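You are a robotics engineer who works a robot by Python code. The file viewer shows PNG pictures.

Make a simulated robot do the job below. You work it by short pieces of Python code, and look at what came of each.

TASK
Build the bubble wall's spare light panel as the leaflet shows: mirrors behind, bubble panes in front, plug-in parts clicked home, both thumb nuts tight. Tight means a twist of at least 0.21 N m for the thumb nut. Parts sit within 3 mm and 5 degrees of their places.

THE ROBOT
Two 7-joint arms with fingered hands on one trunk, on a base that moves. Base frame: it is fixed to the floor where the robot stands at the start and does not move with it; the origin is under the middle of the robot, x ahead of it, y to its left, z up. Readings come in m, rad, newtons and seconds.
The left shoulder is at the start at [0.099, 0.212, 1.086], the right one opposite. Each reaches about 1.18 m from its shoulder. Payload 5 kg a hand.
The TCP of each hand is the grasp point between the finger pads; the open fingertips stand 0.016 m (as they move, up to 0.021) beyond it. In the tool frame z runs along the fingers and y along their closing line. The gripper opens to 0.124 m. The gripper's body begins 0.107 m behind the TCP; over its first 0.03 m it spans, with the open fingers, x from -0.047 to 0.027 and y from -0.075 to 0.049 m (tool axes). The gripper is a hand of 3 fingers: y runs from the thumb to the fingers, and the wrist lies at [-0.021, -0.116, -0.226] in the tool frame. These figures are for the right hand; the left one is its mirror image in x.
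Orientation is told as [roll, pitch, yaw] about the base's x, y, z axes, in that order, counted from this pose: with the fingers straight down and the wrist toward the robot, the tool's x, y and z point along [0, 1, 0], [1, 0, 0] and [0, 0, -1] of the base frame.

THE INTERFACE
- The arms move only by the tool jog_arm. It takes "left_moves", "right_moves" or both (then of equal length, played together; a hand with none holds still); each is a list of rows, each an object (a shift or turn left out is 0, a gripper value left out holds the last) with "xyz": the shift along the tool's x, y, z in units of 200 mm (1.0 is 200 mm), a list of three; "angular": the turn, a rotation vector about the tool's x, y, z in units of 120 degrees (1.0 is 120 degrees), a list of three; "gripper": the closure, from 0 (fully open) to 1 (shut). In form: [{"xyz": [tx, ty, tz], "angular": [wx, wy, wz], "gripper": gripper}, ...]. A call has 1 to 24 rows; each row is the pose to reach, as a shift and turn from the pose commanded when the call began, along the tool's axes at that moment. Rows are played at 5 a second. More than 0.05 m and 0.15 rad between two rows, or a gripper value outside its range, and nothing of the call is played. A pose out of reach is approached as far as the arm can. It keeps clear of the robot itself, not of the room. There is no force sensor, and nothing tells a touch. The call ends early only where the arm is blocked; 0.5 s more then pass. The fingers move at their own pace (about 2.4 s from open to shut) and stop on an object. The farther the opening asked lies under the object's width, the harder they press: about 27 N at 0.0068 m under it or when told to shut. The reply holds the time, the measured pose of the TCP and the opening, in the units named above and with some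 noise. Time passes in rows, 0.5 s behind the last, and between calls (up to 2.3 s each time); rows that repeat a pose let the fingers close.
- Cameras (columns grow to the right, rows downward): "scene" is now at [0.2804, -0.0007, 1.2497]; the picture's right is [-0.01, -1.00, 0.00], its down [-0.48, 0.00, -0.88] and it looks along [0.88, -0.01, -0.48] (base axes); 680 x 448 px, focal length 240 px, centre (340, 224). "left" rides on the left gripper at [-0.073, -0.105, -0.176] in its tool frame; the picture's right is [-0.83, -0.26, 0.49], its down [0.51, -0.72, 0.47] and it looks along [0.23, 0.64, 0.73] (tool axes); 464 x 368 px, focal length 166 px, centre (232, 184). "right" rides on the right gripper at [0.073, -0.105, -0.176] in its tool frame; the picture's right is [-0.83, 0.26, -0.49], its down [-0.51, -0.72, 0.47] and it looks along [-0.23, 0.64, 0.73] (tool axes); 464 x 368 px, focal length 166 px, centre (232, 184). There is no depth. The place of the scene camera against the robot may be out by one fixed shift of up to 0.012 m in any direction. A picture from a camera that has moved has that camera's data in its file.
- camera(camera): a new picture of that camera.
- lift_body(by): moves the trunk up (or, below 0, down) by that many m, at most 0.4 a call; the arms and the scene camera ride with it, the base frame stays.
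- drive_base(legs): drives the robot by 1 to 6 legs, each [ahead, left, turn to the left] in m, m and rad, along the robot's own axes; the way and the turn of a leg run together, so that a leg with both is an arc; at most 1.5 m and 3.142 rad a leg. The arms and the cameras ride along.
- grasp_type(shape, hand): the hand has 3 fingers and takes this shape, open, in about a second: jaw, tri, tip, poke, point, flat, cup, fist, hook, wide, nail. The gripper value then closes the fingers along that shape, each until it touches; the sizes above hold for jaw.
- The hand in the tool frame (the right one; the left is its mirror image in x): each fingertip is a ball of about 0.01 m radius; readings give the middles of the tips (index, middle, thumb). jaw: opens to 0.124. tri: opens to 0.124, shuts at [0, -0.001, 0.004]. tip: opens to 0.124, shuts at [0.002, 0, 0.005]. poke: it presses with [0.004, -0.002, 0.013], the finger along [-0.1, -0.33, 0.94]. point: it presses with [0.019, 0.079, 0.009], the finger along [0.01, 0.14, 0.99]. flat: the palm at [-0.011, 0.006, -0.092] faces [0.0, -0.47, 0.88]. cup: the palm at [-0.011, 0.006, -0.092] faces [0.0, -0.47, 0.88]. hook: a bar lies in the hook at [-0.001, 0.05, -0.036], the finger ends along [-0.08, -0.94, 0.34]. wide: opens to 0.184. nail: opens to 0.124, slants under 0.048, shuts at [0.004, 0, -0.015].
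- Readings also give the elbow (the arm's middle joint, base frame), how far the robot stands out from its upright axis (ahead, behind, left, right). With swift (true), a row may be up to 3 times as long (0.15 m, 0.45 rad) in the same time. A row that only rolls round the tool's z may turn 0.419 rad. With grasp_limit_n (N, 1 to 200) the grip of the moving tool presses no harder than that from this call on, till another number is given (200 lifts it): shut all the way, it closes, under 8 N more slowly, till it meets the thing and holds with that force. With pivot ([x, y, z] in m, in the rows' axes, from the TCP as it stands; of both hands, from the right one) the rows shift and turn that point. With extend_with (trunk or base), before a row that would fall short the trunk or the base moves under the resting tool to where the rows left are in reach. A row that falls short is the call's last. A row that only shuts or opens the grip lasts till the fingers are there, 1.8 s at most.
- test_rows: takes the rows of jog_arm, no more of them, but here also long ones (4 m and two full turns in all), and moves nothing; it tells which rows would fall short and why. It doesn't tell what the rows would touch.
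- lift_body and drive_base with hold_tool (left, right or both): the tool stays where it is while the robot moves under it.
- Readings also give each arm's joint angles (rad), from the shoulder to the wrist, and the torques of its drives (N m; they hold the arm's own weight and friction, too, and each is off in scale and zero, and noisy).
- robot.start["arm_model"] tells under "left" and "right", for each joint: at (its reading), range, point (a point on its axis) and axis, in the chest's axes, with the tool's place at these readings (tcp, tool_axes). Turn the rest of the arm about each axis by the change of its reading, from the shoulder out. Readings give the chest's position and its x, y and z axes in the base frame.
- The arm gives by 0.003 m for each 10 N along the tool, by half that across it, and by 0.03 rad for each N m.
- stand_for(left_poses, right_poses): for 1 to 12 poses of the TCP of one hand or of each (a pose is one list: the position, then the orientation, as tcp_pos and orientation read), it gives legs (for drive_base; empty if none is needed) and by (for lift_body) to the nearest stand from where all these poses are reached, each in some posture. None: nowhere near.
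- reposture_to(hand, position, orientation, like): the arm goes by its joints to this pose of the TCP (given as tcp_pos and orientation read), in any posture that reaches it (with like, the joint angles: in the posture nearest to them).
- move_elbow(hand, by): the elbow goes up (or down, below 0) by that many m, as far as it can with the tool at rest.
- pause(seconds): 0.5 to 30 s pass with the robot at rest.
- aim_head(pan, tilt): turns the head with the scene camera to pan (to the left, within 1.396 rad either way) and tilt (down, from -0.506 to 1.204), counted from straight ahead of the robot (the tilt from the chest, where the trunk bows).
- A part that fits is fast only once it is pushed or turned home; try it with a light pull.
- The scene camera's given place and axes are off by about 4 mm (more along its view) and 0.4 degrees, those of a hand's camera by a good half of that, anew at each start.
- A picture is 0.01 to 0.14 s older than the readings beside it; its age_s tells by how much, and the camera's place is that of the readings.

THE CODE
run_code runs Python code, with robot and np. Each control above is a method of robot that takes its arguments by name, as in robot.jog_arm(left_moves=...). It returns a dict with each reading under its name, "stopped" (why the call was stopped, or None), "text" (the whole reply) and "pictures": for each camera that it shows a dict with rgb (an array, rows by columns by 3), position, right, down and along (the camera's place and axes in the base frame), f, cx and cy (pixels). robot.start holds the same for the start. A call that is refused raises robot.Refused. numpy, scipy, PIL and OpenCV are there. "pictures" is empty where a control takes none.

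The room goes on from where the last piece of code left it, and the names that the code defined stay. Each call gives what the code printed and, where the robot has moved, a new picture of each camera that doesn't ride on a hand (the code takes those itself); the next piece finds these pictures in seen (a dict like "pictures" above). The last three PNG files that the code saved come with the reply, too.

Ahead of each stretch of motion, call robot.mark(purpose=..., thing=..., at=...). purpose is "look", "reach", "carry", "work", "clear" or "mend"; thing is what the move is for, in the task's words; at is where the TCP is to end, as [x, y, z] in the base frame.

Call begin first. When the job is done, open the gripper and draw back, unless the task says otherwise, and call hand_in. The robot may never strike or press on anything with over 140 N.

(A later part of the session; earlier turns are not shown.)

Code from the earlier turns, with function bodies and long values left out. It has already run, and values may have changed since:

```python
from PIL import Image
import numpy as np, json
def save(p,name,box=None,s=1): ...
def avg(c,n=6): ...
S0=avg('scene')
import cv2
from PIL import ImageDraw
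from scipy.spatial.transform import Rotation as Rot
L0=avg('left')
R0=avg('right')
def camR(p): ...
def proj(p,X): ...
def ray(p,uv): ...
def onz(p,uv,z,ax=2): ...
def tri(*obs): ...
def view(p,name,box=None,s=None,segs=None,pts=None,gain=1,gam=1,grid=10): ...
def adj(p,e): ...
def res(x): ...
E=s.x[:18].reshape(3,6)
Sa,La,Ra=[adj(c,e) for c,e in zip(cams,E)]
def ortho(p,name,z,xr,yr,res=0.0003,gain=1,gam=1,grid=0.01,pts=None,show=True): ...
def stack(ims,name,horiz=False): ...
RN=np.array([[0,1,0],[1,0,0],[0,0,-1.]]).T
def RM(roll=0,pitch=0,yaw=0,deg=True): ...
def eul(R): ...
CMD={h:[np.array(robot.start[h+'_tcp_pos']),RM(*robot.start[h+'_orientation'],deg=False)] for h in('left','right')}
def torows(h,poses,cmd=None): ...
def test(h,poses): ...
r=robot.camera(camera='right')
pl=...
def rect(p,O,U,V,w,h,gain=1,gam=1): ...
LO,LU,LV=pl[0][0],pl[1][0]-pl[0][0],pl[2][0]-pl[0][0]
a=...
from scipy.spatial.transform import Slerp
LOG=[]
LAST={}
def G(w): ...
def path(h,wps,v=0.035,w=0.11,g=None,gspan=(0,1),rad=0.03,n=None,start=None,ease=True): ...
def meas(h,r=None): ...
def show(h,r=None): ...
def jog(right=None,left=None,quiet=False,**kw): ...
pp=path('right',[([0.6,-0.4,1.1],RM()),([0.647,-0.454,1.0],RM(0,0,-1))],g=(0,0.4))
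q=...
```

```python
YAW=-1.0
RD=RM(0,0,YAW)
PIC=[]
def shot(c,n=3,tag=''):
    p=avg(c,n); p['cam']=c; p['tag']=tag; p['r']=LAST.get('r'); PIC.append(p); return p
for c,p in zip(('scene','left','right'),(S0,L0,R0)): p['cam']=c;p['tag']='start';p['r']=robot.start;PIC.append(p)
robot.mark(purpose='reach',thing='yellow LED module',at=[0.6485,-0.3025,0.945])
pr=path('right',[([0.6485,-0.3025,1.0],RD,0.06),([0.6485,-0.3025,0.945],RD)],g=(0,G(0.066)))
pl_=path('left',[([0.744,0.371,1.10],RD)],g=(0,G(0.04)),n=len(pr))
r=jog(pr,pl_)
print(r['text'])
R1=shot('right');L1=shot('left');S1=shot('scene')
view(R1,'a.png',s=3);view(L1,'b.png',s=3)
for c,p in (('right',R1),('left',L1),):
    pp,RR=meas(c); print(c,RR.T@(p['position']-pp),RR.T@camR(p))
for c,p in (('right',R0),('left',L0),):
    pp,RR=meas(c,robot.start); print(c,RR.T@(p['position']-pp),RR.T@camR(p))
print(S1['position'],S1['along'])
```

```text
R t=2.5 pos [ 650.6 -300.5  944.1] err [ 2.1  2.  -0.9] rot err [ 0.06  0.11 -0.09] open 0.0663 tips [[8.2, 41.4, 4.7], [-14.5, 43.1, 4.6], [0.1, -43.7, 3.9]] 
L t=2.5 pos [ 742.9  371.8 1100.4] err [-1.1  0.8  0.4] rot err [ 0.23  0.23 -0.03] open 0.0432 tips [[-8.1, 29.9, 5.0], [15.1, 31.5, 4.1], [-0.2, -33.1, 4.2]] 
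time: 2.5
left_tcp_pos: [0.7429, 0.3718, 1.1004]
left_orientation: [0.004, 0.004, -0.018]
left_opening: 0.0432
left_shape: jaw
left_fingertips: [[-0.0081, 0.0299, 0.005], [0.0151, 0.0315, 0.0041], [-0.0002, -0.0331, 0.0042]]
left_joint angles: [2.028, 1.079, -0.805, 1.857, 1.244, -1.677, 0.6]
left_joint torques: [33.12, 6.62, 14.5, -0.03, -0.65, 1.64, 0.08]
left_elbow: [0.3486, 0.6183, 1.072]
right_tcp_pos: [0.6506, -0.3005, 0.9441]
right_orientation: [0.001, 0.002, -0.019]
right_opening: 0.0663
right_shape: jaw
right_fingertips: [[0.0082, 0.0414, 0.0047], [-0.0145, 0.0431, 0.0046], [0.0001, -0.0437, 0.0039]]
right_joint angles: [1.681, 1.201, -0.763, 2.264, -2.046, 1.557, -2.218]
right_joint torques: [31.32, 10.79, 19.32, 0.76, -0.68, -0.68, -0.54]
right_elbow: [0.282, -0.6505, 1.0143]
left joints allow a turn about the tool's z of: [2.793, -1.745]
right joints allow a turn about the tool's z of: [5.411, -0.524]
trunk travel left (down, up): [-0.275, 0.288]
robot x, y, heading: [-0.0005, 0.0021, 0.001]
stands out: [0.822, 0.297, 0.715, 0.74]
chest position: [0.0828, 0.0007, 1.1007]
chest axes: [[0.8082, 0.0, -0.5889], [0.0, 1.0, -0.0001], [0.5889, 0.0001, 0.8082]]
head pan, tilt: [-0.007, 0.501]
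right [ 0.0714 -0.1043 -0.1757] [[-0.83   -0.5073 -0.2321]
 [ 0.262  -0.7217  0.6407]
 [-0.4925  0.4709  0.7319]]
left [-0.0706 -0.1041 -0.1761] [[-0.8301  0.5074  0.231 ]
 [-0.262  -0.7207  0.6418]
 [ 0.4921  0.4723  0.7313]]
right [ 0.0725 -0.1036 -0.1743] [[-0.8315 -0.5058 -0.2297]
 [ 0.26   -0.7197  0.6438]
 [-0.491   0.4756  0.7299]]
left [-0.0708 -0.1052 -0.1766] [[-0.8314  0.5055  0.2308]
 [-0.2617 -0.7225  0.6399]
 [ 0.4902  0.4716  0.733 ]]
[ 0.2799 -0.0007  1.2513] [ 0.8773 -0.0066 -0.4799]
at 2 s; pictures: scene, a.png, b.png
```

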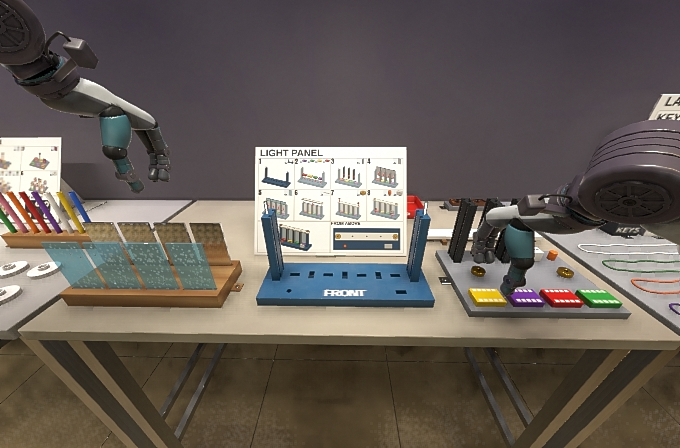

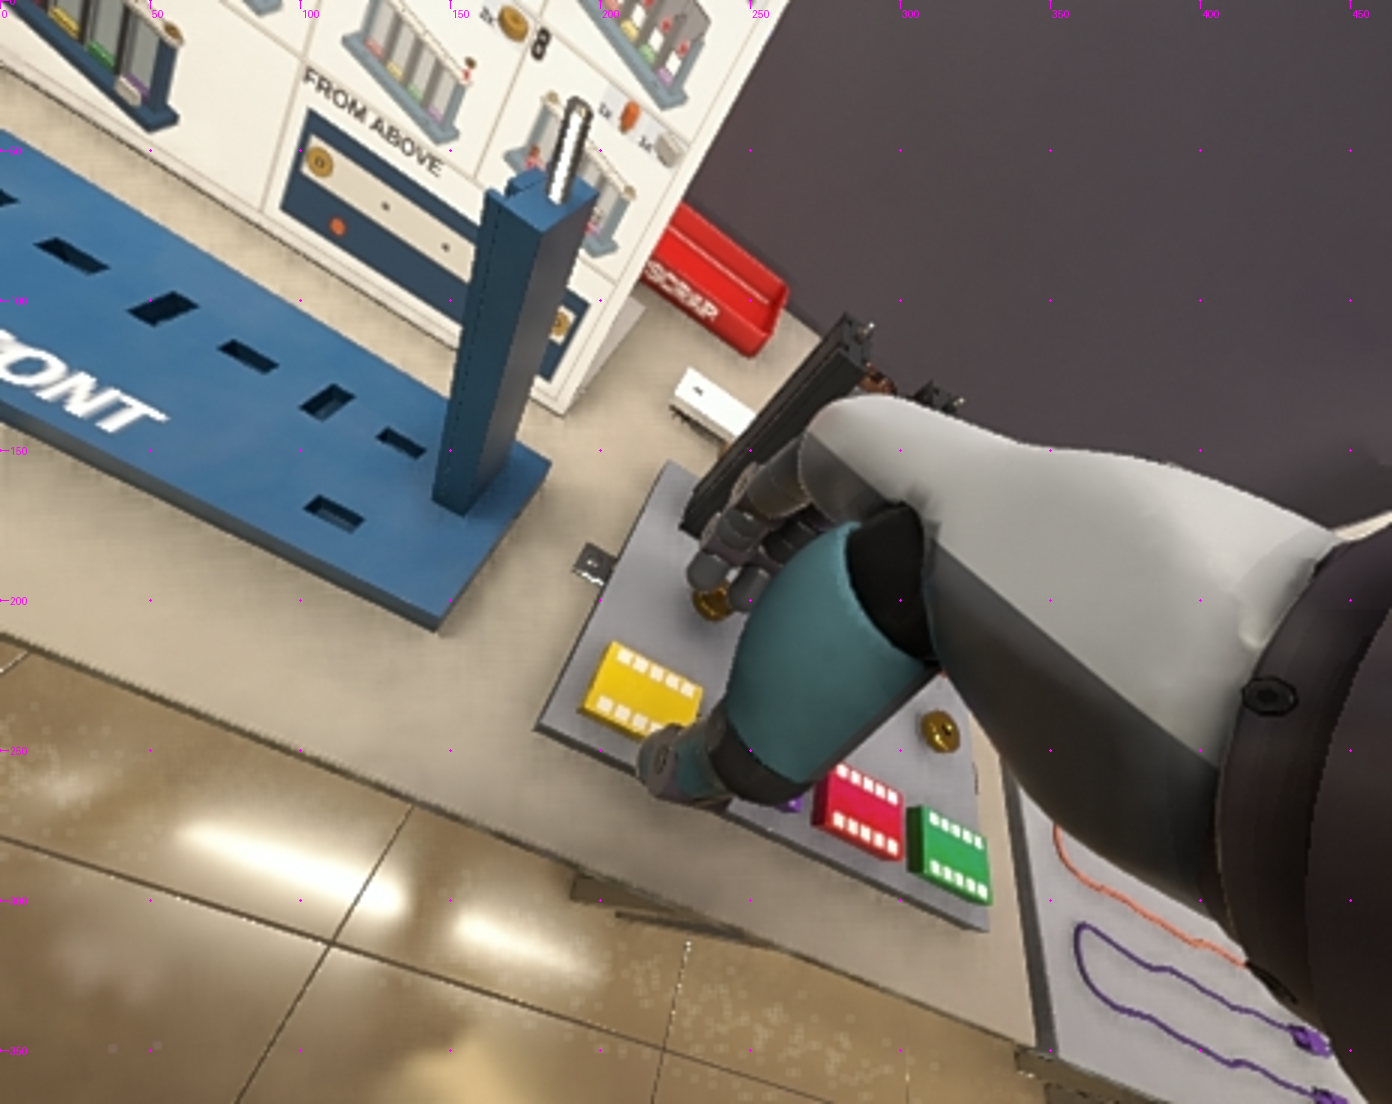

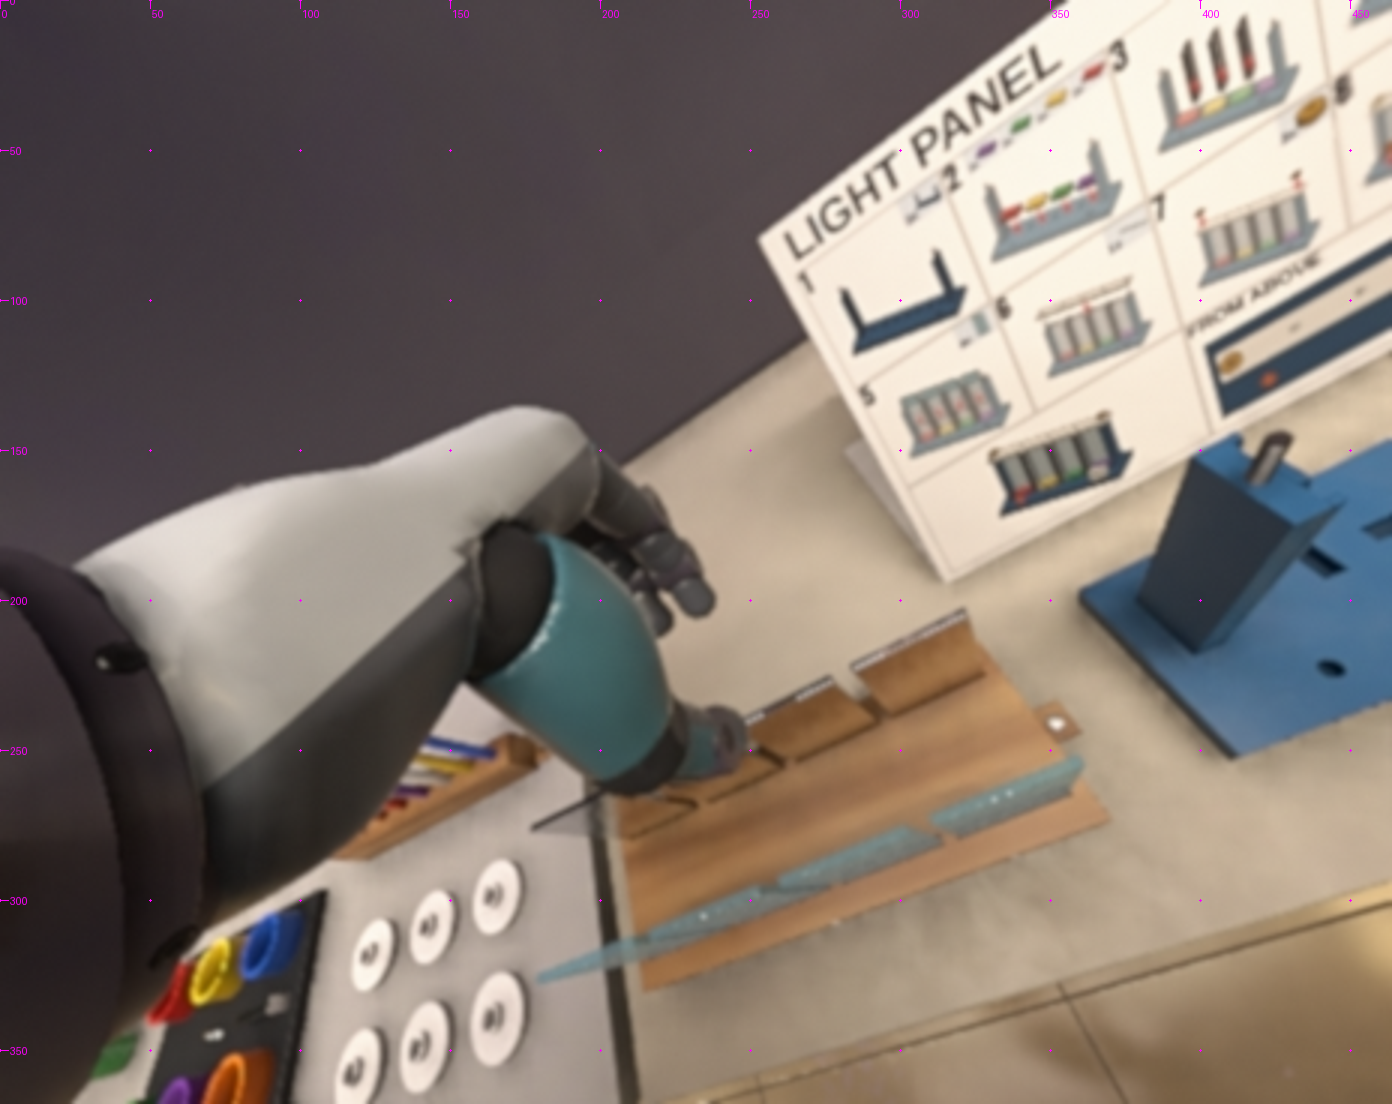

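```python
from scipy.ndimage import map_coordinates, gaussian_filter1d
# ---- tool pose from a hand camera's place
MOUNT={}
def upd_mount():
    for h in('left','right'):
        ts=[];Rs=[];seen_=set()
        for p in PIC:
            if p['cam']==h and p['r'] is not None and id(p['r']) not in seen_:
                seen_.add(id(p['r'])); pp,RR=meas(h,p['r']); ts.append(RR.T@(p['position']-pp)); Rs.append(RR.T@camR(p))
        MOUNT[h]=(np.mean(ts,0),Rot.from_matrix(Rs).mean().as_matrix(),len(ts))
upd_mount()
def toolof(p):
    t,Rm,_=MOUNT[p['cam']]; R=camR(p)@Rm.T; return p['position']-R@t,R
def capsules(h,r,pose=None):
    p,R=pose or meas(h,r); m=1 if h=='right' else -1
    tips=np.array(r[h+'_fingertips'])*[m,1,1]; i_,m_,t_=tips
    C=[((-0.021,-0.116,-0.226),(-0.018,-0.075,-0.170),0.040),((-0.012,-0.07,-0.165),(-0.002,-0.03,-0.125),0.030),((0.002,-0.03,-0.125),(0.006,0.025,-0.095),0.019),((-0.02,-0.03,-0.125),(-0.018,0.025,-0.095),0.019)]
    for f in(i_,m_):
        k=np.array([f[0],0.03,-0.09]); j=np.array([f[0],0.03+0.55*f[1],-0.035]); C+=[(k,j,0.013),(j,f,0.012)]
    b=np.array([0.008,-0.045,-0.105]); j1=np.array([0.002,-0.04+0.45*t_[1],-0.048]); j2=np.array([0,-0.022+0.8*t_[1],-0.014])
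    C+=[(b,j1,0.020),(j1,j2,0.015),(j2,t_,0.012),((0.073,-0.112,-0.19),(0.073,-0.12,-0.195),0.012)]
    out=[(p+R@(np.array(a)*[m,1,1]),p+R@(np.array(b)*[m,1,1]),rr) for a,b,rr in C]
    out.append((p+R@np.array([-0.021*m,-0.116,-0.226]),np.array(r[h+'_elbow']),0.075))
    return out
def armmask(p,grow=0.0):
    H,W=p['rgb'].shape[:2]; M=np.zeros((H,W),np.uint8)
    for h in('left','right'):
        cs=capsules(h,p['r'],toolof(p) if p['cam']==h else None)
        if p['cam']==h: cs=cs[:-2]
        for a,b,rr in cs:
            for t in np.linspace(0,1,8):
                c=a+(b-a)*t; d=c-p['position']; D=np.linalg.norm(d); r_=rr+grow
                if D<r_*1.05: continue
                d/=D; e1=np.cross(d,[0.3,0.2,1]);e1/=np.linalg.norm(e1);e2=np.cross(d,e1); an=np.linspace(0,2*np.pi,20)[:,None]
                s_=r_/D; dirs=d*np.sqrt(1-s_*s_)+s_*(np.cos(an)*e1+np.sin(an)*e2)
                ok=dirs@p['along']>0.1
                if ok.sum()<4: continue
                q=proj(p,p['position']+dirs[ok]); cv2.fillPoly(M,[np.round((q-0.5)*16).astype(np.int32)],1,shift=4)
    return M>0
def maskview(p,s=2):
    a=p['rgb'].copy(); M=armmask(p); e=M&~cv2.erode(M.astype(np.uint8),np.ones((3,3))).astype(bool); a[e]=(0,255,0)
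    return Image.fromarray(a).resize((a.shape[1]*s,a.shape[0]*s),Image.BICUBIC)
def as_(p,e): return adj(p,e)
stack([maskview(R1),maskview(L0)],'a.png'); maskview(adj(S1,E[0])).save('b.png')
view(R1,'c.png',(120,20,300,260))
```

```text
at 2 s; pictures: a.png, b.png, c.png
```

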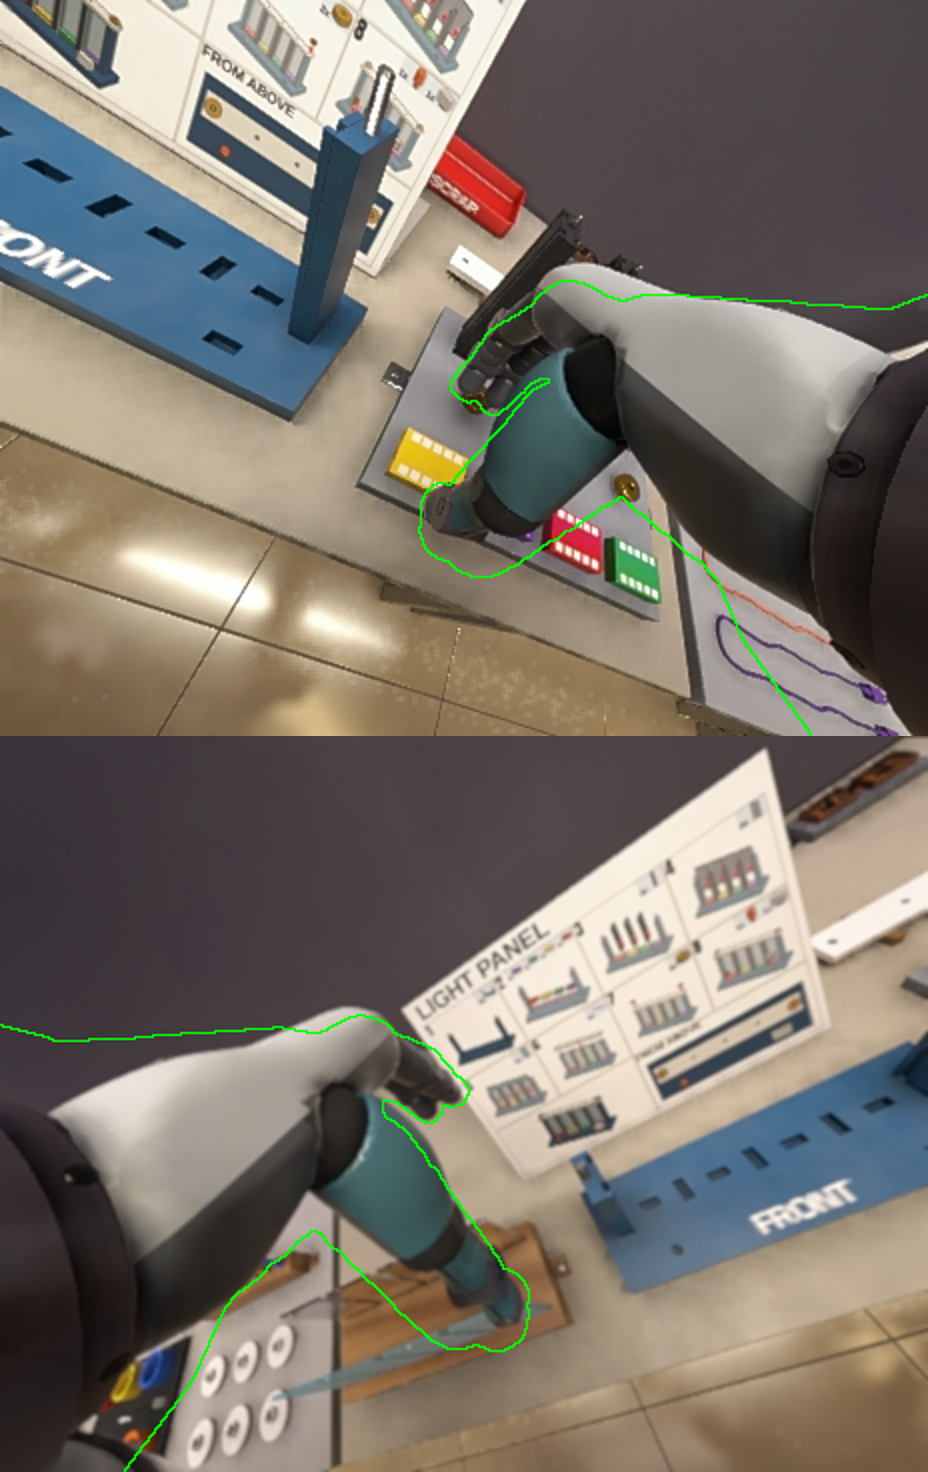

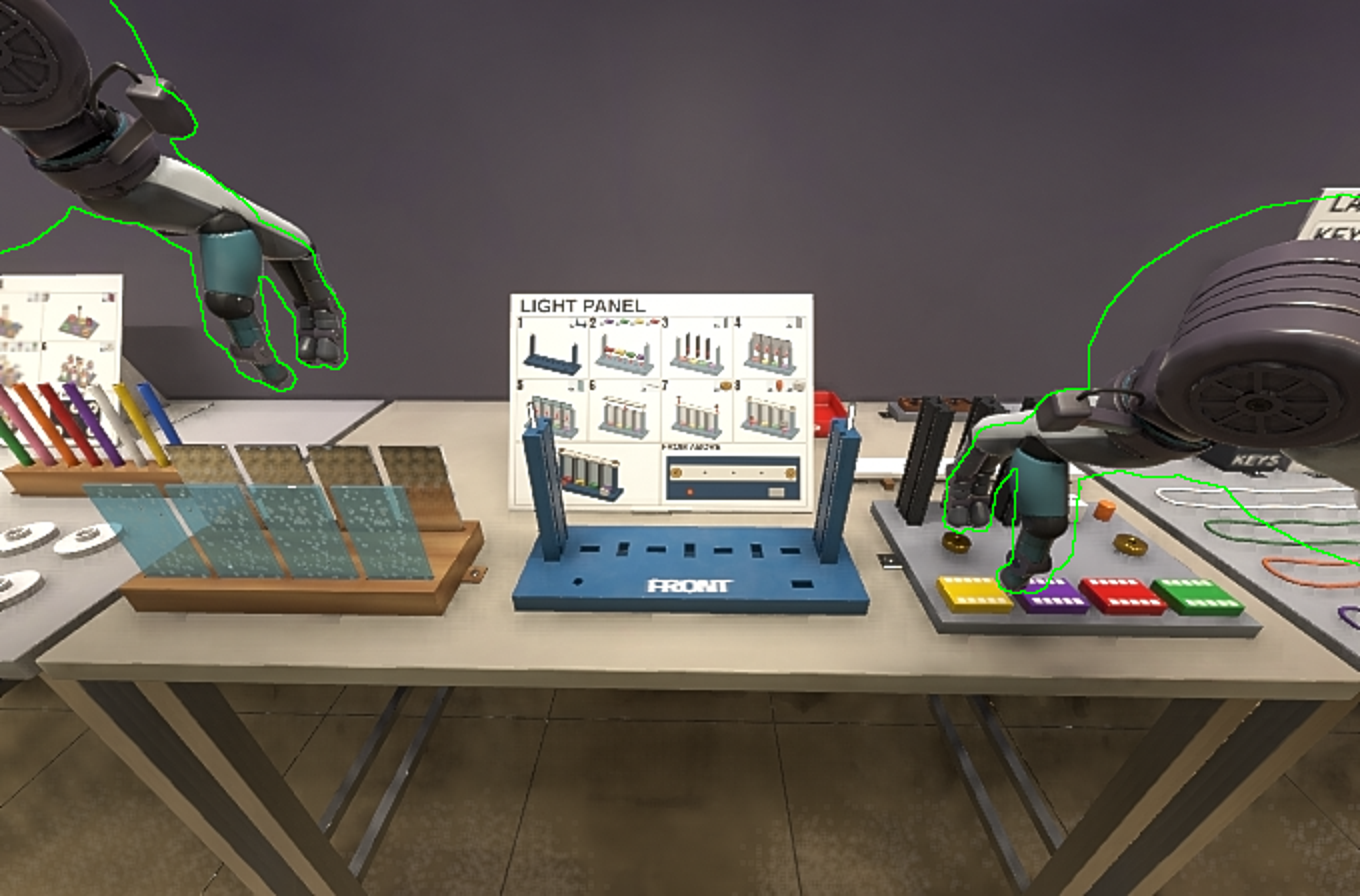

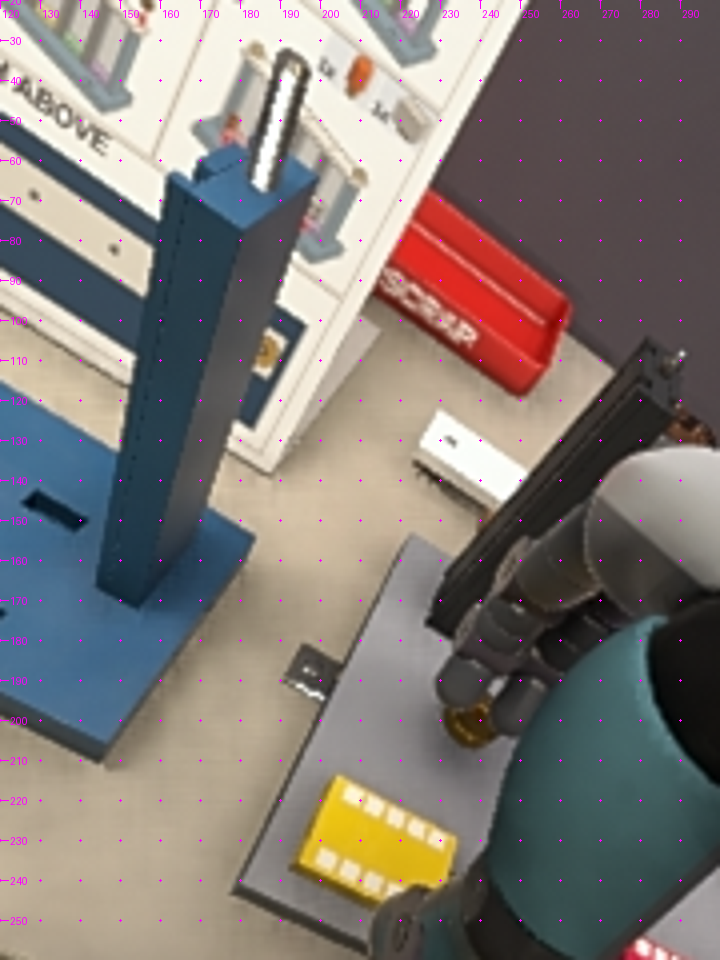

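```python
from scipy.spatial import cKDTree
import scipy.sparse as sp
def capsules(h,r,pose=None):
    p,R=pose or meas(h,r); m=1 if h=='right' else -1
    tips=np.array(r[h+'_fingertips'])*[m,1,1]; i_,m_,t_=tips
    C=[((-0.021,-0.116,-0.226),(-0.018,-0.072,-0.170),0.033),((-0.014,-0.062,-0.160),(-0.002,-0.022,-0.125),0.026),((0.002,-0.025,-0.128),(0.006,0.028,-0.100),0.020),((-0.02,-0.025,-0.125),(-0.018,0.028,-0.098),0.019)]
    for f in(i_,m_):
        k=np.array([f[0],0.03,-0.09]); j=np.array([f[0],0.03+0.55*f[1],-0.035]); C+=[(k,j,0.013),(j,f,0.0115)]
    b=np.array([0.006,-0.034,-0.103]); j1=np.array([0.003,-0.034+0.42*t_[1],-0.052]); j2=np.array([0,-0.018+0.8*t_[1],-0.014])
    C+=[(b,j1,0.018),(j1,j2,0.013),(j2,t_,0.012),((0.073,-0.112,-0.19),(0.073,-0.12,-0.195),0.016)]
    out=[(p+R@(np.array(a)*[m,1,1]),p+R@(np.array(b)*[m,1,1]),rr) for a,b,rr in C]
    out.append((p+R@np.array([-0.021*m,-0.116,-0.226]),np.array(r[h+'_elbow']),0.065))
    return out
PAR={};PRI={}
def par(n,v,s): PAR[n]=v;PRI[n]=(v,s)
def posepar(n,p,yaw=0.,sp_=0.005,sy=0.02,st=1e-5,sz=None):
    for k,v in zip('xyz',p): par(n+'.'+k,float(v),sz if (k=='z' and sz) else sp_)
    par(n+'.a',0.,st);par(n+'.b',0.,st);par(n+'.c',yaw,sy)
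def getpose(Q,n): return np.array([Q[n+'.x'],Q[n+'.y'],Q[n+'.z']]),Rot.from_euler('xyz',[Q[n+'.a'],Q[n+'.b'],Q[n+'.c']]).as_matrix()
for c,e,(s1,s2) in zip(('scene','left','right'),E,((0.008,0.008),(0.002,0.004),(0.002,0.004))):
    for i in range(6): par('%s.e%d'%(c,i),0.,s1 if i<3 else s2); PAR['%s.e%d'%(c,i)]=e[i]
    par(c+'.bias',0.,0.3)
def cam(p,Q=None):
    Q=Q or PAR; e=np.array([Q['%s.e%d'%(p['cam'],i)] for i in range(6)])
    if 'id' in p: e=e+np.array([Q.get('pic%d.%d'%(p['id'],i),0) for i in range(6)])
    return adj(p,e)
# shapes: ('box',lo,hi[,noedge]) ('rect',z,u0,u1,v0,v1) ('cyl',u,v,z0,z1,r) ('disc',u,v,z,r)
def sh_base(Q):
    pt=Q['pitch'];S=[('box',(Q['b.u0'],-Q['b.v'],-Q['b.t']),(Q['b.u1'],Q['b.v'],0))]
    for k in(-1.5,-.5,.5,1.5): S.append(('rect',0,-Q['ls.u'],Q['ls.u'],k*pt-Q['ls.v'],k*pt+Q['ls.v']))
    for k in(-1,0,1): S.append(('rect',0,-Q['ps.u'],Q['ps.u'],k*pt-Q['ps.v'],k*pt+Q['ps.v']))
    S.append(('rect',0,Q['ds.x']-Q['ds.u'],Q['ds.x']+Q['ds.u'],Q['ds.y']-Q['ds.v'],Q['ds.y']+Q['ds.v']))
    S.append(('disc',Q['ks.x'],Q['ks.y'],0,Q['ks.r']))
    S.append(('box',(-Q['ep.u'],Q['ep.v0'],0),(Q['ep.u'],Q['ep.v1'],Q['ep.h'])));S.append(('box',(-Q['ep.u'],-Q['ep.v1'],0),(Q['ep.u'],-Q['ep.v0'],Q['ep.h'])))
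    for m in(1,-1): S.append(('cyl',0,m*Q['st.v'],Q['ep.h'],Q['ep.h']+Q['st.h'],Q['st.r']))
    return S
for n,v,s_ in [('pitch',.078,.0005),('b.u0',-.0755,.003),('b.u1',.043,.003),('b.v',.185,.003),('b.t',.018,.004),('ls.u',.005,.001),('ls.v',.011,.001),('ps.u',.012,.001),('ps.v',.006,.001),('ds.x',-.053,.003),('ds.y',-.120,.003),('ds.u',.005,.001),('ds.v',.011,.001),('ks.x',-.053,.003),('ks.y',.120,.003),('ks.r',.005,.001),('ep.u',.022,.002),('ep.v0',.148,.002),('ep.v1',.165,.002),('ep.h',.158,.004),('st.v',.160,.003),('st.h',.027,.004),('st.r',.003,.001),
 ('led.u',.020,.002),('led.v',.029,.002),('led.h',.012,.003),('tr.u',.105,.005),('tr.v',.155,.005),('tr.t',.010,.003),('po.u',.022,.002),('po.v',.008,.001),('po.h',.158,.004),('pin.h',.008,.003),('pin.r',.002,.001)]: par(n,v,s_)
def sh_led(Q): return [('box',(-Q['led.u'],-Q['led.v'],-Q['led.h']),(Q['led.u'],Q['led.v'],0))]   # origin: top centre
def sh_tray(Q): return [('box',(-Q['tr.u'],-Q['tr.v'],-Q['tr.t']),(Q['tr.u'],Q['tr.v'],0))]
def sh_post(Q): return [('box',(-Q['po.u'],-Q['po.v'],-Q['po.h']),(Q['po.u'],Q['po.v'],0))]  # origin: top centre
OBJ={}
def obj(n,sh,p,yaw=np.radians(-1),parent=None,**kw): OBJ[n]=(sh,parent); posepar(n,p,yaw,**kw)
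obj('base',sh_base,(0.7215,-0.0128,0.8762))
obj('tray',sh_tray,(0.725,-0.418,0.866))
for n,p in [('yel0',(0.6485,-0.3045,0.884)),('pur0',(0.6473,-0.379,0.884)),('red0',(0.646,-0.454,0.884)),('grn0',(0.6445,-0.528,0.884))]: obj(n,sh_led,p)
for i in range(3): obj('post%d_0'%i,sh_post,(0.7942-0.0011*i,-0.2995-0.0595*i,1.030))
def opose(Q,n,p=None):
    o,R=getpose(Q,n);pa=OBJ[n][1]
    if pa in('left','right'):
        tp,tR=p['tool'][pa]; tR=tR@RN.T; return tp+tR@o,tR@R
    if pa: po,pR=opose(Q,pa,p); return po+pR@o,pR@R
    return o,R
BE=[(a,b) for a in range(8) for b in range(a+1,8) if bin(a^b).count('1')==1]
def edges(Q,n,p,cpos):
    o,R=opose(Q,n,p);c=R.T@(cpos-o);Eg=[];Bx=[]
    for s_ in OBJ[n][0](Q):
        if s_[0]=='box':
            lo,hi=s_[1],s_[2];V=[((hi if a&1 else lo)[0],(hi if a&2 else lo)[1],(hi if a&4 else lo)[2]) for a in range(8)]
            if len(s_)<4: Eg+=[(V[a],V[b]) for a,b in BE]
            Bx.append((o,R,np.array(lo),np.array(hi)))
        elif s_[0]=='rect':
            z,u0,u1,v0,v1=s_[1:];V=[(u0,v0,z),(u1,v0,z),(u1,v1,z),(u0,v1,z)];Eg+=[(V[i],V[(i+1)%4]) for i in range(4)]
        elif s_[0]=='line': Eg.append((s_[1],s_[2]))
        elif s_[0] in('disc','ring'):
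            u,v,z,r=s_[1:5];N=s_[5] if len(s_)>5 else 10;r=r*(1+(np.pi/N)**2/3);V=[(u+r*np.cos(a),v+r*np.sin(a),z) for a in np.arange(N)*2*np.pi/N];Eg+=[(V[i],V[(i+1)%N]) for i in range(N)]
        elif s_[0]=='cyl':
            u,v,z0,z1,r=s_[1:];d=np.array([c[0]-u,c[1]-v]);a=np.arctan2(d[1],d[0]);b=np.arccos(min(1,r/np.linalg.norm(d)))
            for m in(1,-1): x,y=u+r*np.cos(a+m*b),v+r*np.sin(a+m*b);Eg.append(((x,y,z0),(x,y,z1)))
            q=r*0.7;Bx.append((o,R,np.array([u-q,v-q,z0]),np.array([u+q,v+q,z1])))
    return (np.array(Eg,float)@R.T+o if Eg else np.zeros((0,2,3))),Bx
def hidden(X,c,Bx,eps=0.0002):
    hid=np.zeros(len(X),bool)
    for o,R,lo,hi in Bx:
        a=R.T@(c-o);d=(X-c)@R;d=np.where(abs(d)<1e-9,1e-9,d);t1=(lo+eps-a)/d;t2=(hi-eps-a)/d
        tn=np.minimum(t1,t2).max(1);tf=np.maximum(t1,t2).min(1);hid|=(tn<tf)&(tn<1)&(tf>0)
    return hid
def samples(p,Q,names=None,step=1.5):
    c=cam(p,Q);EB={n:edges(Q,n,p,c['position']) for n in p['objs']};Bx=[b for n in EB for b in EB[n][1]];H,W=p['rgb'].shape[:2]
    if 'mask' not in p: p['mask']=armmask(c,0.001)
    out=[]
    for n in p['objs']:
        for k,(A,B) in enumerate(EB[n][0]):
            if min((A-c['position'])@c['along'],(B-c['position'])@c['along'])<0.03: continue
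            q=proj(c,[A,B]);L=np.linalg.norm(q[1]-q[0])
            if L<1.0 or L>3000: continue
            m=min(1.5,L*0.45)/L;ts=np.linspace(m,1-m,max(1,int((L-2)/step))+2)[1:-1] if L<6 else np.linspace(m,1-m,max(2,int((L-3)/step)+1))
            X=A+ts[:,None]*(B-A);uv=proj(c,X);d=(q[1]-q[0])/L
            ok=(uv[:,0]>4)&(uv[:,0]<W-4)&(uv[:,1]>4)&(uv[:,1]<H-4)
            if not ok.any(): continue
            ok[ok]&=~p['mask'][uv[ok,1].astype(int),uv[ok,0].astype(int)]
            if not ok.any(): continue
            ok[ok]&=~hidden(X[ok],c['position'],Bx)
            for t,u in zip(ts[ok],uv[ok]): out.append((n,k,t,u[0],u[1],-d[1],d[0]))
    return out
def measure(p,Q,names=None,rng=2.0,sep=2.2,thr=5):
    S=samples(p,Q)
    if not S: return None
    nm=np.array([s[0] for s in S]);A=np.array([s[1:] for s in S]);uv=A[:,2:4];N=A[:,4:6]
    bad=np.zeros(len(S),bool);T=cKDTree(uv)
    for i,j in T.query_pairs(sep+0.8):
        if (nm[i]!=nm[j] or A[i,0]!=A[j,0]) and abs(N[i]@N[j])>0.9 and 0.15<abs((uv[i]-uv[j])@N[i])<sep and abs(np.cross(uv[i]-uv[j],N[i]))<0.9: bad[i]=bad[j]=True
    if names is not None: bad|=~np.isin(nm,names)
    nm,A,uv,N=nm[~bad],A[~bad],uv[~bad],N[~bad]
    if len(nm)==0: return None
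    o=np.arange(-rng-1.5,rng+1.51,0.125);Tn=np.stack([N[:,1],-N[:,0]],1);prof=0
    if 'spl' not in p:
        from scipy.ndimage import spline_filter
        p['spl']=[spline_filter(p['rgb'][:,:,k].astype(np.float32),3,output=np.float32) for k in range(3)]
    for w_ in(-0.6,0,0.6):
        q=uv[:,None,:]+o[None,:,None]*N[:,None,:]+w_*Tn[:,None,:]-0.5
        prof=prof+np.stack([map_coordinates(p['spl'][k],[q[...,1],q[...,0]],order=3,prefilter=False,mode='nearest') for k in range(3)],-1)/3
    g=gaussian_filter1d(prof,3,axis=1,order=1)/0.125;mg=np.linalg.norm(g,axis=2)/1.73
    pk=np.zeros_like(mg,bool);pk[:,1:-1]=(mg[:,1:-1]>=mg[:,:-2])&(mg[:,1:-1]>mg[:,2:]);pk&=abs(o)<=rng
    sc=np.where(pk,mg*np.exp(-0.5*(o/(rng*0.6))**2),0);j=sc.argmax(1).clip(1,len(o)-2);i=np.arange(len(j))
    a,b,c_=mg[i,j-1],mg[i,j],mg[i,j+1];off=o[j]+0.125*0.5*(a-c_)/(a-2*b+c_-1e-9)
    ok=(sc[i,j]>0)&(b>thr);sg=np.sign(g[i,j]@[0.3,0.5,0.2])
    return dict(nm=nm[ok],k=A[ok,0].astype(int),t=A[ok,1],uv=(uv+off[:,None]*N)[ok],N=N[ok],w=np.clip(b[ok]/20,0.2,1),sg=sg[ok])
def resid(p,m,Q):
    c=cam(p,Q);r=np.zeros(len(m['t']))
    for n in set(m['nm']):
        i=m['nm']==n;Eg=edges(Q,n,p,c['position'])[0][m['k'][i]];X=Eg[:,0]+m['t'][i,None]*(Eg[:,1]-Eg[:,0])
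        r[i]=((proj(c,X)-m['uv'][i])*m['N'][i]).sum(1)
    return r+Q[p['cam']+'.bias']*m['sg']
class Spy(dict):
    def __init__(s,d): dict.__init__(s,d); s.used=set()
    def __getitem__(s,k): s.used.add(k); return dict.__getitem__(s,k)
    def get(s,k,d=None):
        if k in s: s.used.add(k)
        return dict.get(s,k,d)
def fit(pics,free=None,names=None,rngs=(2.5,1.5,1.0),sig=0.6,extra=None,sep=2.2,verbose=True):
    fr=[k for k in PAR if PRI[k][1]>2e-5 and (free is None or (free(k) if callable(free) else any(k==f or k.startswith(f+'.') for f in free)))]
    ix={k:i for i,k in enumerate(fr)};mu=np.array([PRI[k][0] for k in fr]);sd=np.array([PRI[k][1] for k in fr])
    for rg in rngs:
        ms=[measure(p,PAR,names,rg,sep) for p in pics]
        for it in range(2):
            x=np.array([PAR[k] for k in fr]);Hs=np.diag(1/sd**2);gr=(x-mu)/sd**2;st=[]
            for p,m in zip(pics,ms):
                if m is None or len(m['t'])==0: st.append((p['cam'][0]+str(p.get('id')),0)); continue
                sp_=Spy(PAR);r=resid(p,m,sp_);us=[k for k in sp_.used if k in ix];J=np.zeros((len(r),len(us)))
                for j,k in enumerate(us):
                    v=PAR[k];PAR[k]=v+1e-5;J[:,j]=(resid(p,m,PAR)-r)/1e-5;PAR[k]=v
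                key=np.array([hash((a,b)) for a,b in zip(m['nm'],m['k'])]);_,inv,cnt=np.unique(key,return_inverse=True,return_counts=True)
                w=m['w']/sig**2/(1+(r/(0.25*rg))**2)/(1+cnt[inv]/12);ii=[ix[k] for k in us]
                Hs[np.ix_(ii,ii)]+=J.T@(J*w[:,None]);gr[ii]+=J.T@(w*r);st.append((p['cam'][0]+str(p.get('id')),len(r),round(float(np.median(abs(r))*1.48),2)))
            if extra:
                r=np.array(extra(PAR));J=np.zeros((len(r),len(fr)));sp_=Spy(PAR);extra(sp_)
                for k in sp_.used:
                    if k in ix: v=PAR[k];PAR[k]=v+1e-6;J[:,ix[k]]=(np.array(extra(PAR))-r)/1e-6;PAR[k]=v
                Hs+=J.T@J;gr+=J.T@r
            dx=-np.linalg.solve(Hs,gr)
            for k,d in zip(fr,dx): PAR[k]+=d
    if verbose: print(st)
    SD.update(dict(zip(fr,np.sqrt(np.diag(np.linalg.inv(Hs))))))
SD={}
def pr_(*ns):
    for n in ns: print(n,' '.join('%s=%.2f(%.2f)'%(k[len(n):].lstrip('.'),*(np.array([PAR[k],SD.get(k,0)])*(57.3 if k[-2:] in('.a','.b','.c') else 1 if k.endswith('bias') else 1000))) for k in PAR if (k==n or k.startswith(n+'.')) and (PRI[k][1]>2e-5)))
def over(p,name,box=None,s=None,meas_=False,**kw):
    im=view(p,'tmp_.jpg',box,s,grid=0,**kw);box=[int(round(b)) for b in box] if box is not None else (0,0,p['rgb'].shape[1],p['rgb'].shape[0]);s=im.width/(box[2]-box[0]);d=ImageDraw.Draw(im)
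    for q in samples(p,PAR,step=1.0):
        x,y=(q[3]-box[0])*s,(q[4]-box[1])*s;d.rectangle([x-0.5,y-0.5,x+0.5,y+0.5],fill=(255,0,255))
    if name: im.save(name)
    return im
STATE=['base','tray','yel0','pur0','red0','grn0','post0_0','post1_0','post2_0']
def reg(p):
    p['id']=len([q for q in PIC if 'id' in q]);p['objs']=list(STATE)
    for i in range(6): par('pic%d.%d'%(p['id'],i),0.,0.0002 if i<3 else 0.0005)
for p in PIC: reg(p)
stack([over(S0,None,(240,180,640,330),3),over(R1,None,(0,20,340,320),3)],'a.png')
```

```text
at 2 s; pictures: a.png
```

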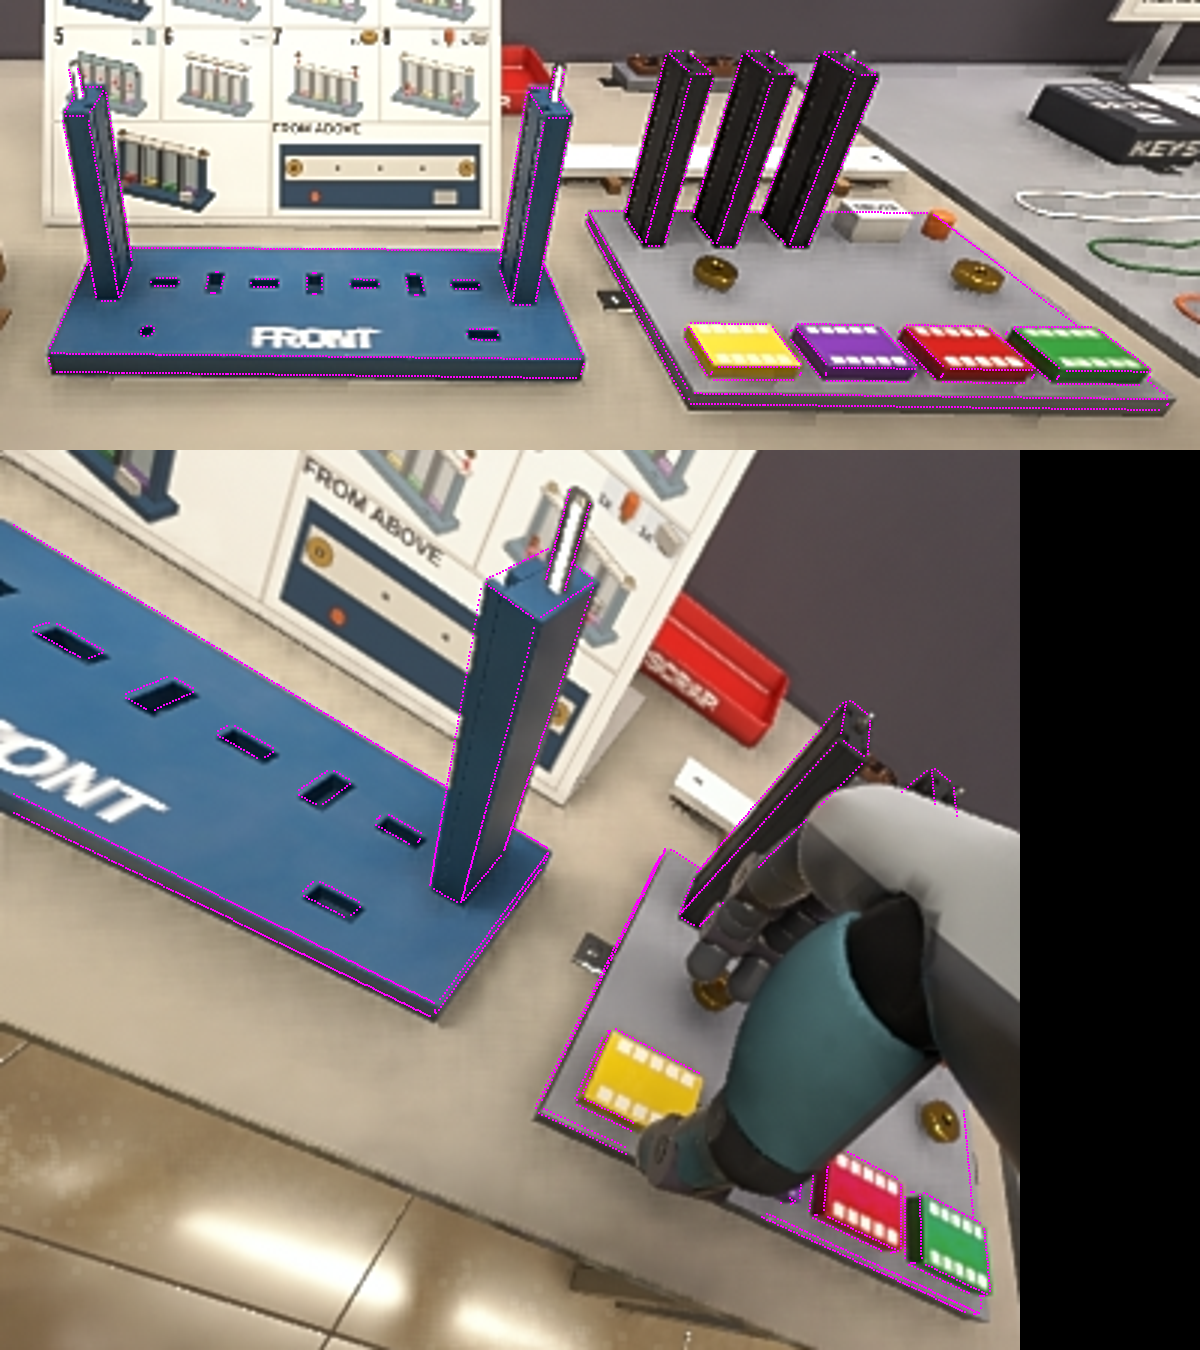

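```python
import time
for n,v,s_ in [('lp.u',.014,.001),('lp.v',.0100,.0006),('lp.a',.0033,.0007),('lp.b',.0036,.0007)]: par(n,v,s_)
def sh_led(Q):
    S=[('box',(-Q['led.u'],-Q['led.v'],-Q['led.h']),(Q['led.u'],Q['led.v'],0))]
    for m in(1,-1):
        u=m*Q['lp.u'];a=Q['lp.a'];v=2*Q['lp.v']+Q['lp.b']
        S.append(('rect',0,u-a,u+a,-v,v))
    return S
for n in('yel0','pur0','red0','grn0'): OBJ[n]=(sh_led,None)
def ex0(Q): return [(Q[n+'.z']-Q['yel0.z'])/0.0001 for n in('pur0','red0','grn0')]+[(Q['post%d_0.z'%i]-Q['post0_0.z'])/0.0001 for i in(1,2)]
t=time.time();fit(PIC,extra=ex0,rngs=(2.5,2,1.5,1.0));print(time.time()-t)
pr_('scene','left','right','base','pitch','b','ls','ps','ds','ks','ep','st','led','lp','tray','tr','po','yel0','pur0','red0','grn0','post0_0','post1_0','post2_0')
for p in PIC: pr_('pic%d'%p['id'])
stack([over(S0,None,(240,180,640,330),3),over(R1,None,(0,20,340,320),3)],'a.png')
ortho(cam(R1),'b.png',PAR['yel0.z'],(0.615,0.68),(-0.35,-0.26),res=0.0001,grid=0.005)
```

```text
[('s0', 1950, 0.2), ('l1', 399, 0.14), ('r2', 840, 0.14), ('r3', 1407, 0.14), ('l4', 376, 0.17), ('s5', 1688, 0.21)]
13.034337043762207
scene e0=3.23(1.49) e1=-0.60(1.43) e2=6.52(1.33) e3=0.16(1.82) e4=-10.27(1.93) e5=0.01(1.04) bias=-0.05(0.03)
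left e0=-0.91(1.30) e1=-1.86(1.25) e2=-1.33(1.22) e3=-1.95(1.59) e4=-1.95(1.54) e5=3.35(1.54) bias=-0.16(0.06)
right e0=-1.58(1.14) e1=-0.54(1.15) e2=-0.14(1.12) e3=-6.57(1.47) e4=-1.52(1.00) e5=3.14(1.34) bias=-0.08(0.04)
base x=721.54(1.13) y=-12.86(1.11) z=873.89(1.17) c=-1.15(0.10)
pitch =78.34(0.16)
b u0=-75.14(0.24) u1=44.71(0.27) v=185.78(0.34) t=21.73(0.46)
ls u=5.14(0.16) v=11.18(0.19)
ps u=12.14(0.21) v=6.17(0.15)
ds x=-53.02(0.29) y=-120.44(0.39) u=5.21(0.24) v=11.21(0.31)
ks x=-53.09(0.33) y=120.65(0.36) r=4.94(0.22)
ep u=21.83(0.12) v0=147.85(0.27) v1=165.49(0.30) h=160.86(0.34)
st v=160.03(0.39) h=27.00(4.00) r=2.42(0.22)
led u=18.78(0.17) v=28.84(0.16) h=13.19(0.29)
lp u=13.83(0.58) v=9.95(0.35) a=0.19(0.03) b=0.20(0.04)
tray x=721.32(1.25) y=-418.61(1.28) z=868.45(1.23) c=-1.11(0.13)
tr u=105.00(0.34) v=155.29(0.46) t=17.02(0.45)
po u=22.00(0.33) v=8.54(0.15) h=158.97(0.56)
yel0 x=648.54(1.15) y=-304.29(1.14) z=882.79(1.18) c=-1.13(0.53)
pur0 x=647.04(1.21) y=-379.54(1.20) z=882.79(1.19) c=-1.09(0.64)
red0 x=645.63(1.24) y=-454.69(1.25) z=882.79(1.19) c=-0.81(0.49)
grn0 x=644.07(1.29) y=-529.74(1.36) z=882.79(1.19) c=-0.98(0.50)
post0_0 x=793.55(1.28) y=-299.49(1.15) z=1028.31(1.14) c=-1.40(0.51)
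post1_0 x=792.21(1.37) y=-359.37(1.21) z=1028.32(1.14) c=-0.86(0.71)
post2_0 x=791.23(1.46) y=-419.52(1.28) z=1028.32(1.14) c=-0.91(0.77)
pic0 0=0.00(0.18) 1=0.01(0.18) 2=0.02(0.18) 3=-0.01(0.42) 4=-0.05(0.40) 5=-0.02(0.41)
pic1 0=-0.11(0.19) 1=0.08(0.19) 2=0.09(0.19) 3=-0.18(0.48) 4=-0.44(0.46) 5=0.27(0.47)
pic2 0=0.12(0.19) 1=0.16(0.19) 2=0.01(0.19) 3=-0.48(0.46) 4=0.34(0.45) 5=-0.25(0.44)
pic3 0=-0.13(0.19) 1=-0.17(0.19) 2=-0.01(0.19) 3=0.38(0.47) 4=-0.36(0.45) 5=0.30(0.44)
pic4 0=0.10(0.19) 1=-0.10(0.19) 2=-0.11(0.19) 3=0.15(0.48) 4=0.40(0.46) 5=-0.22(0.47)
pic5 0=-0.00(0.18) 1=-0.01(0.18) 2=-0.02(0.18) 3=0.01(0.42) 4=0.01(0.40) 5=0.02(0.41)
at 2 s; pictures: a.png, b.png
```

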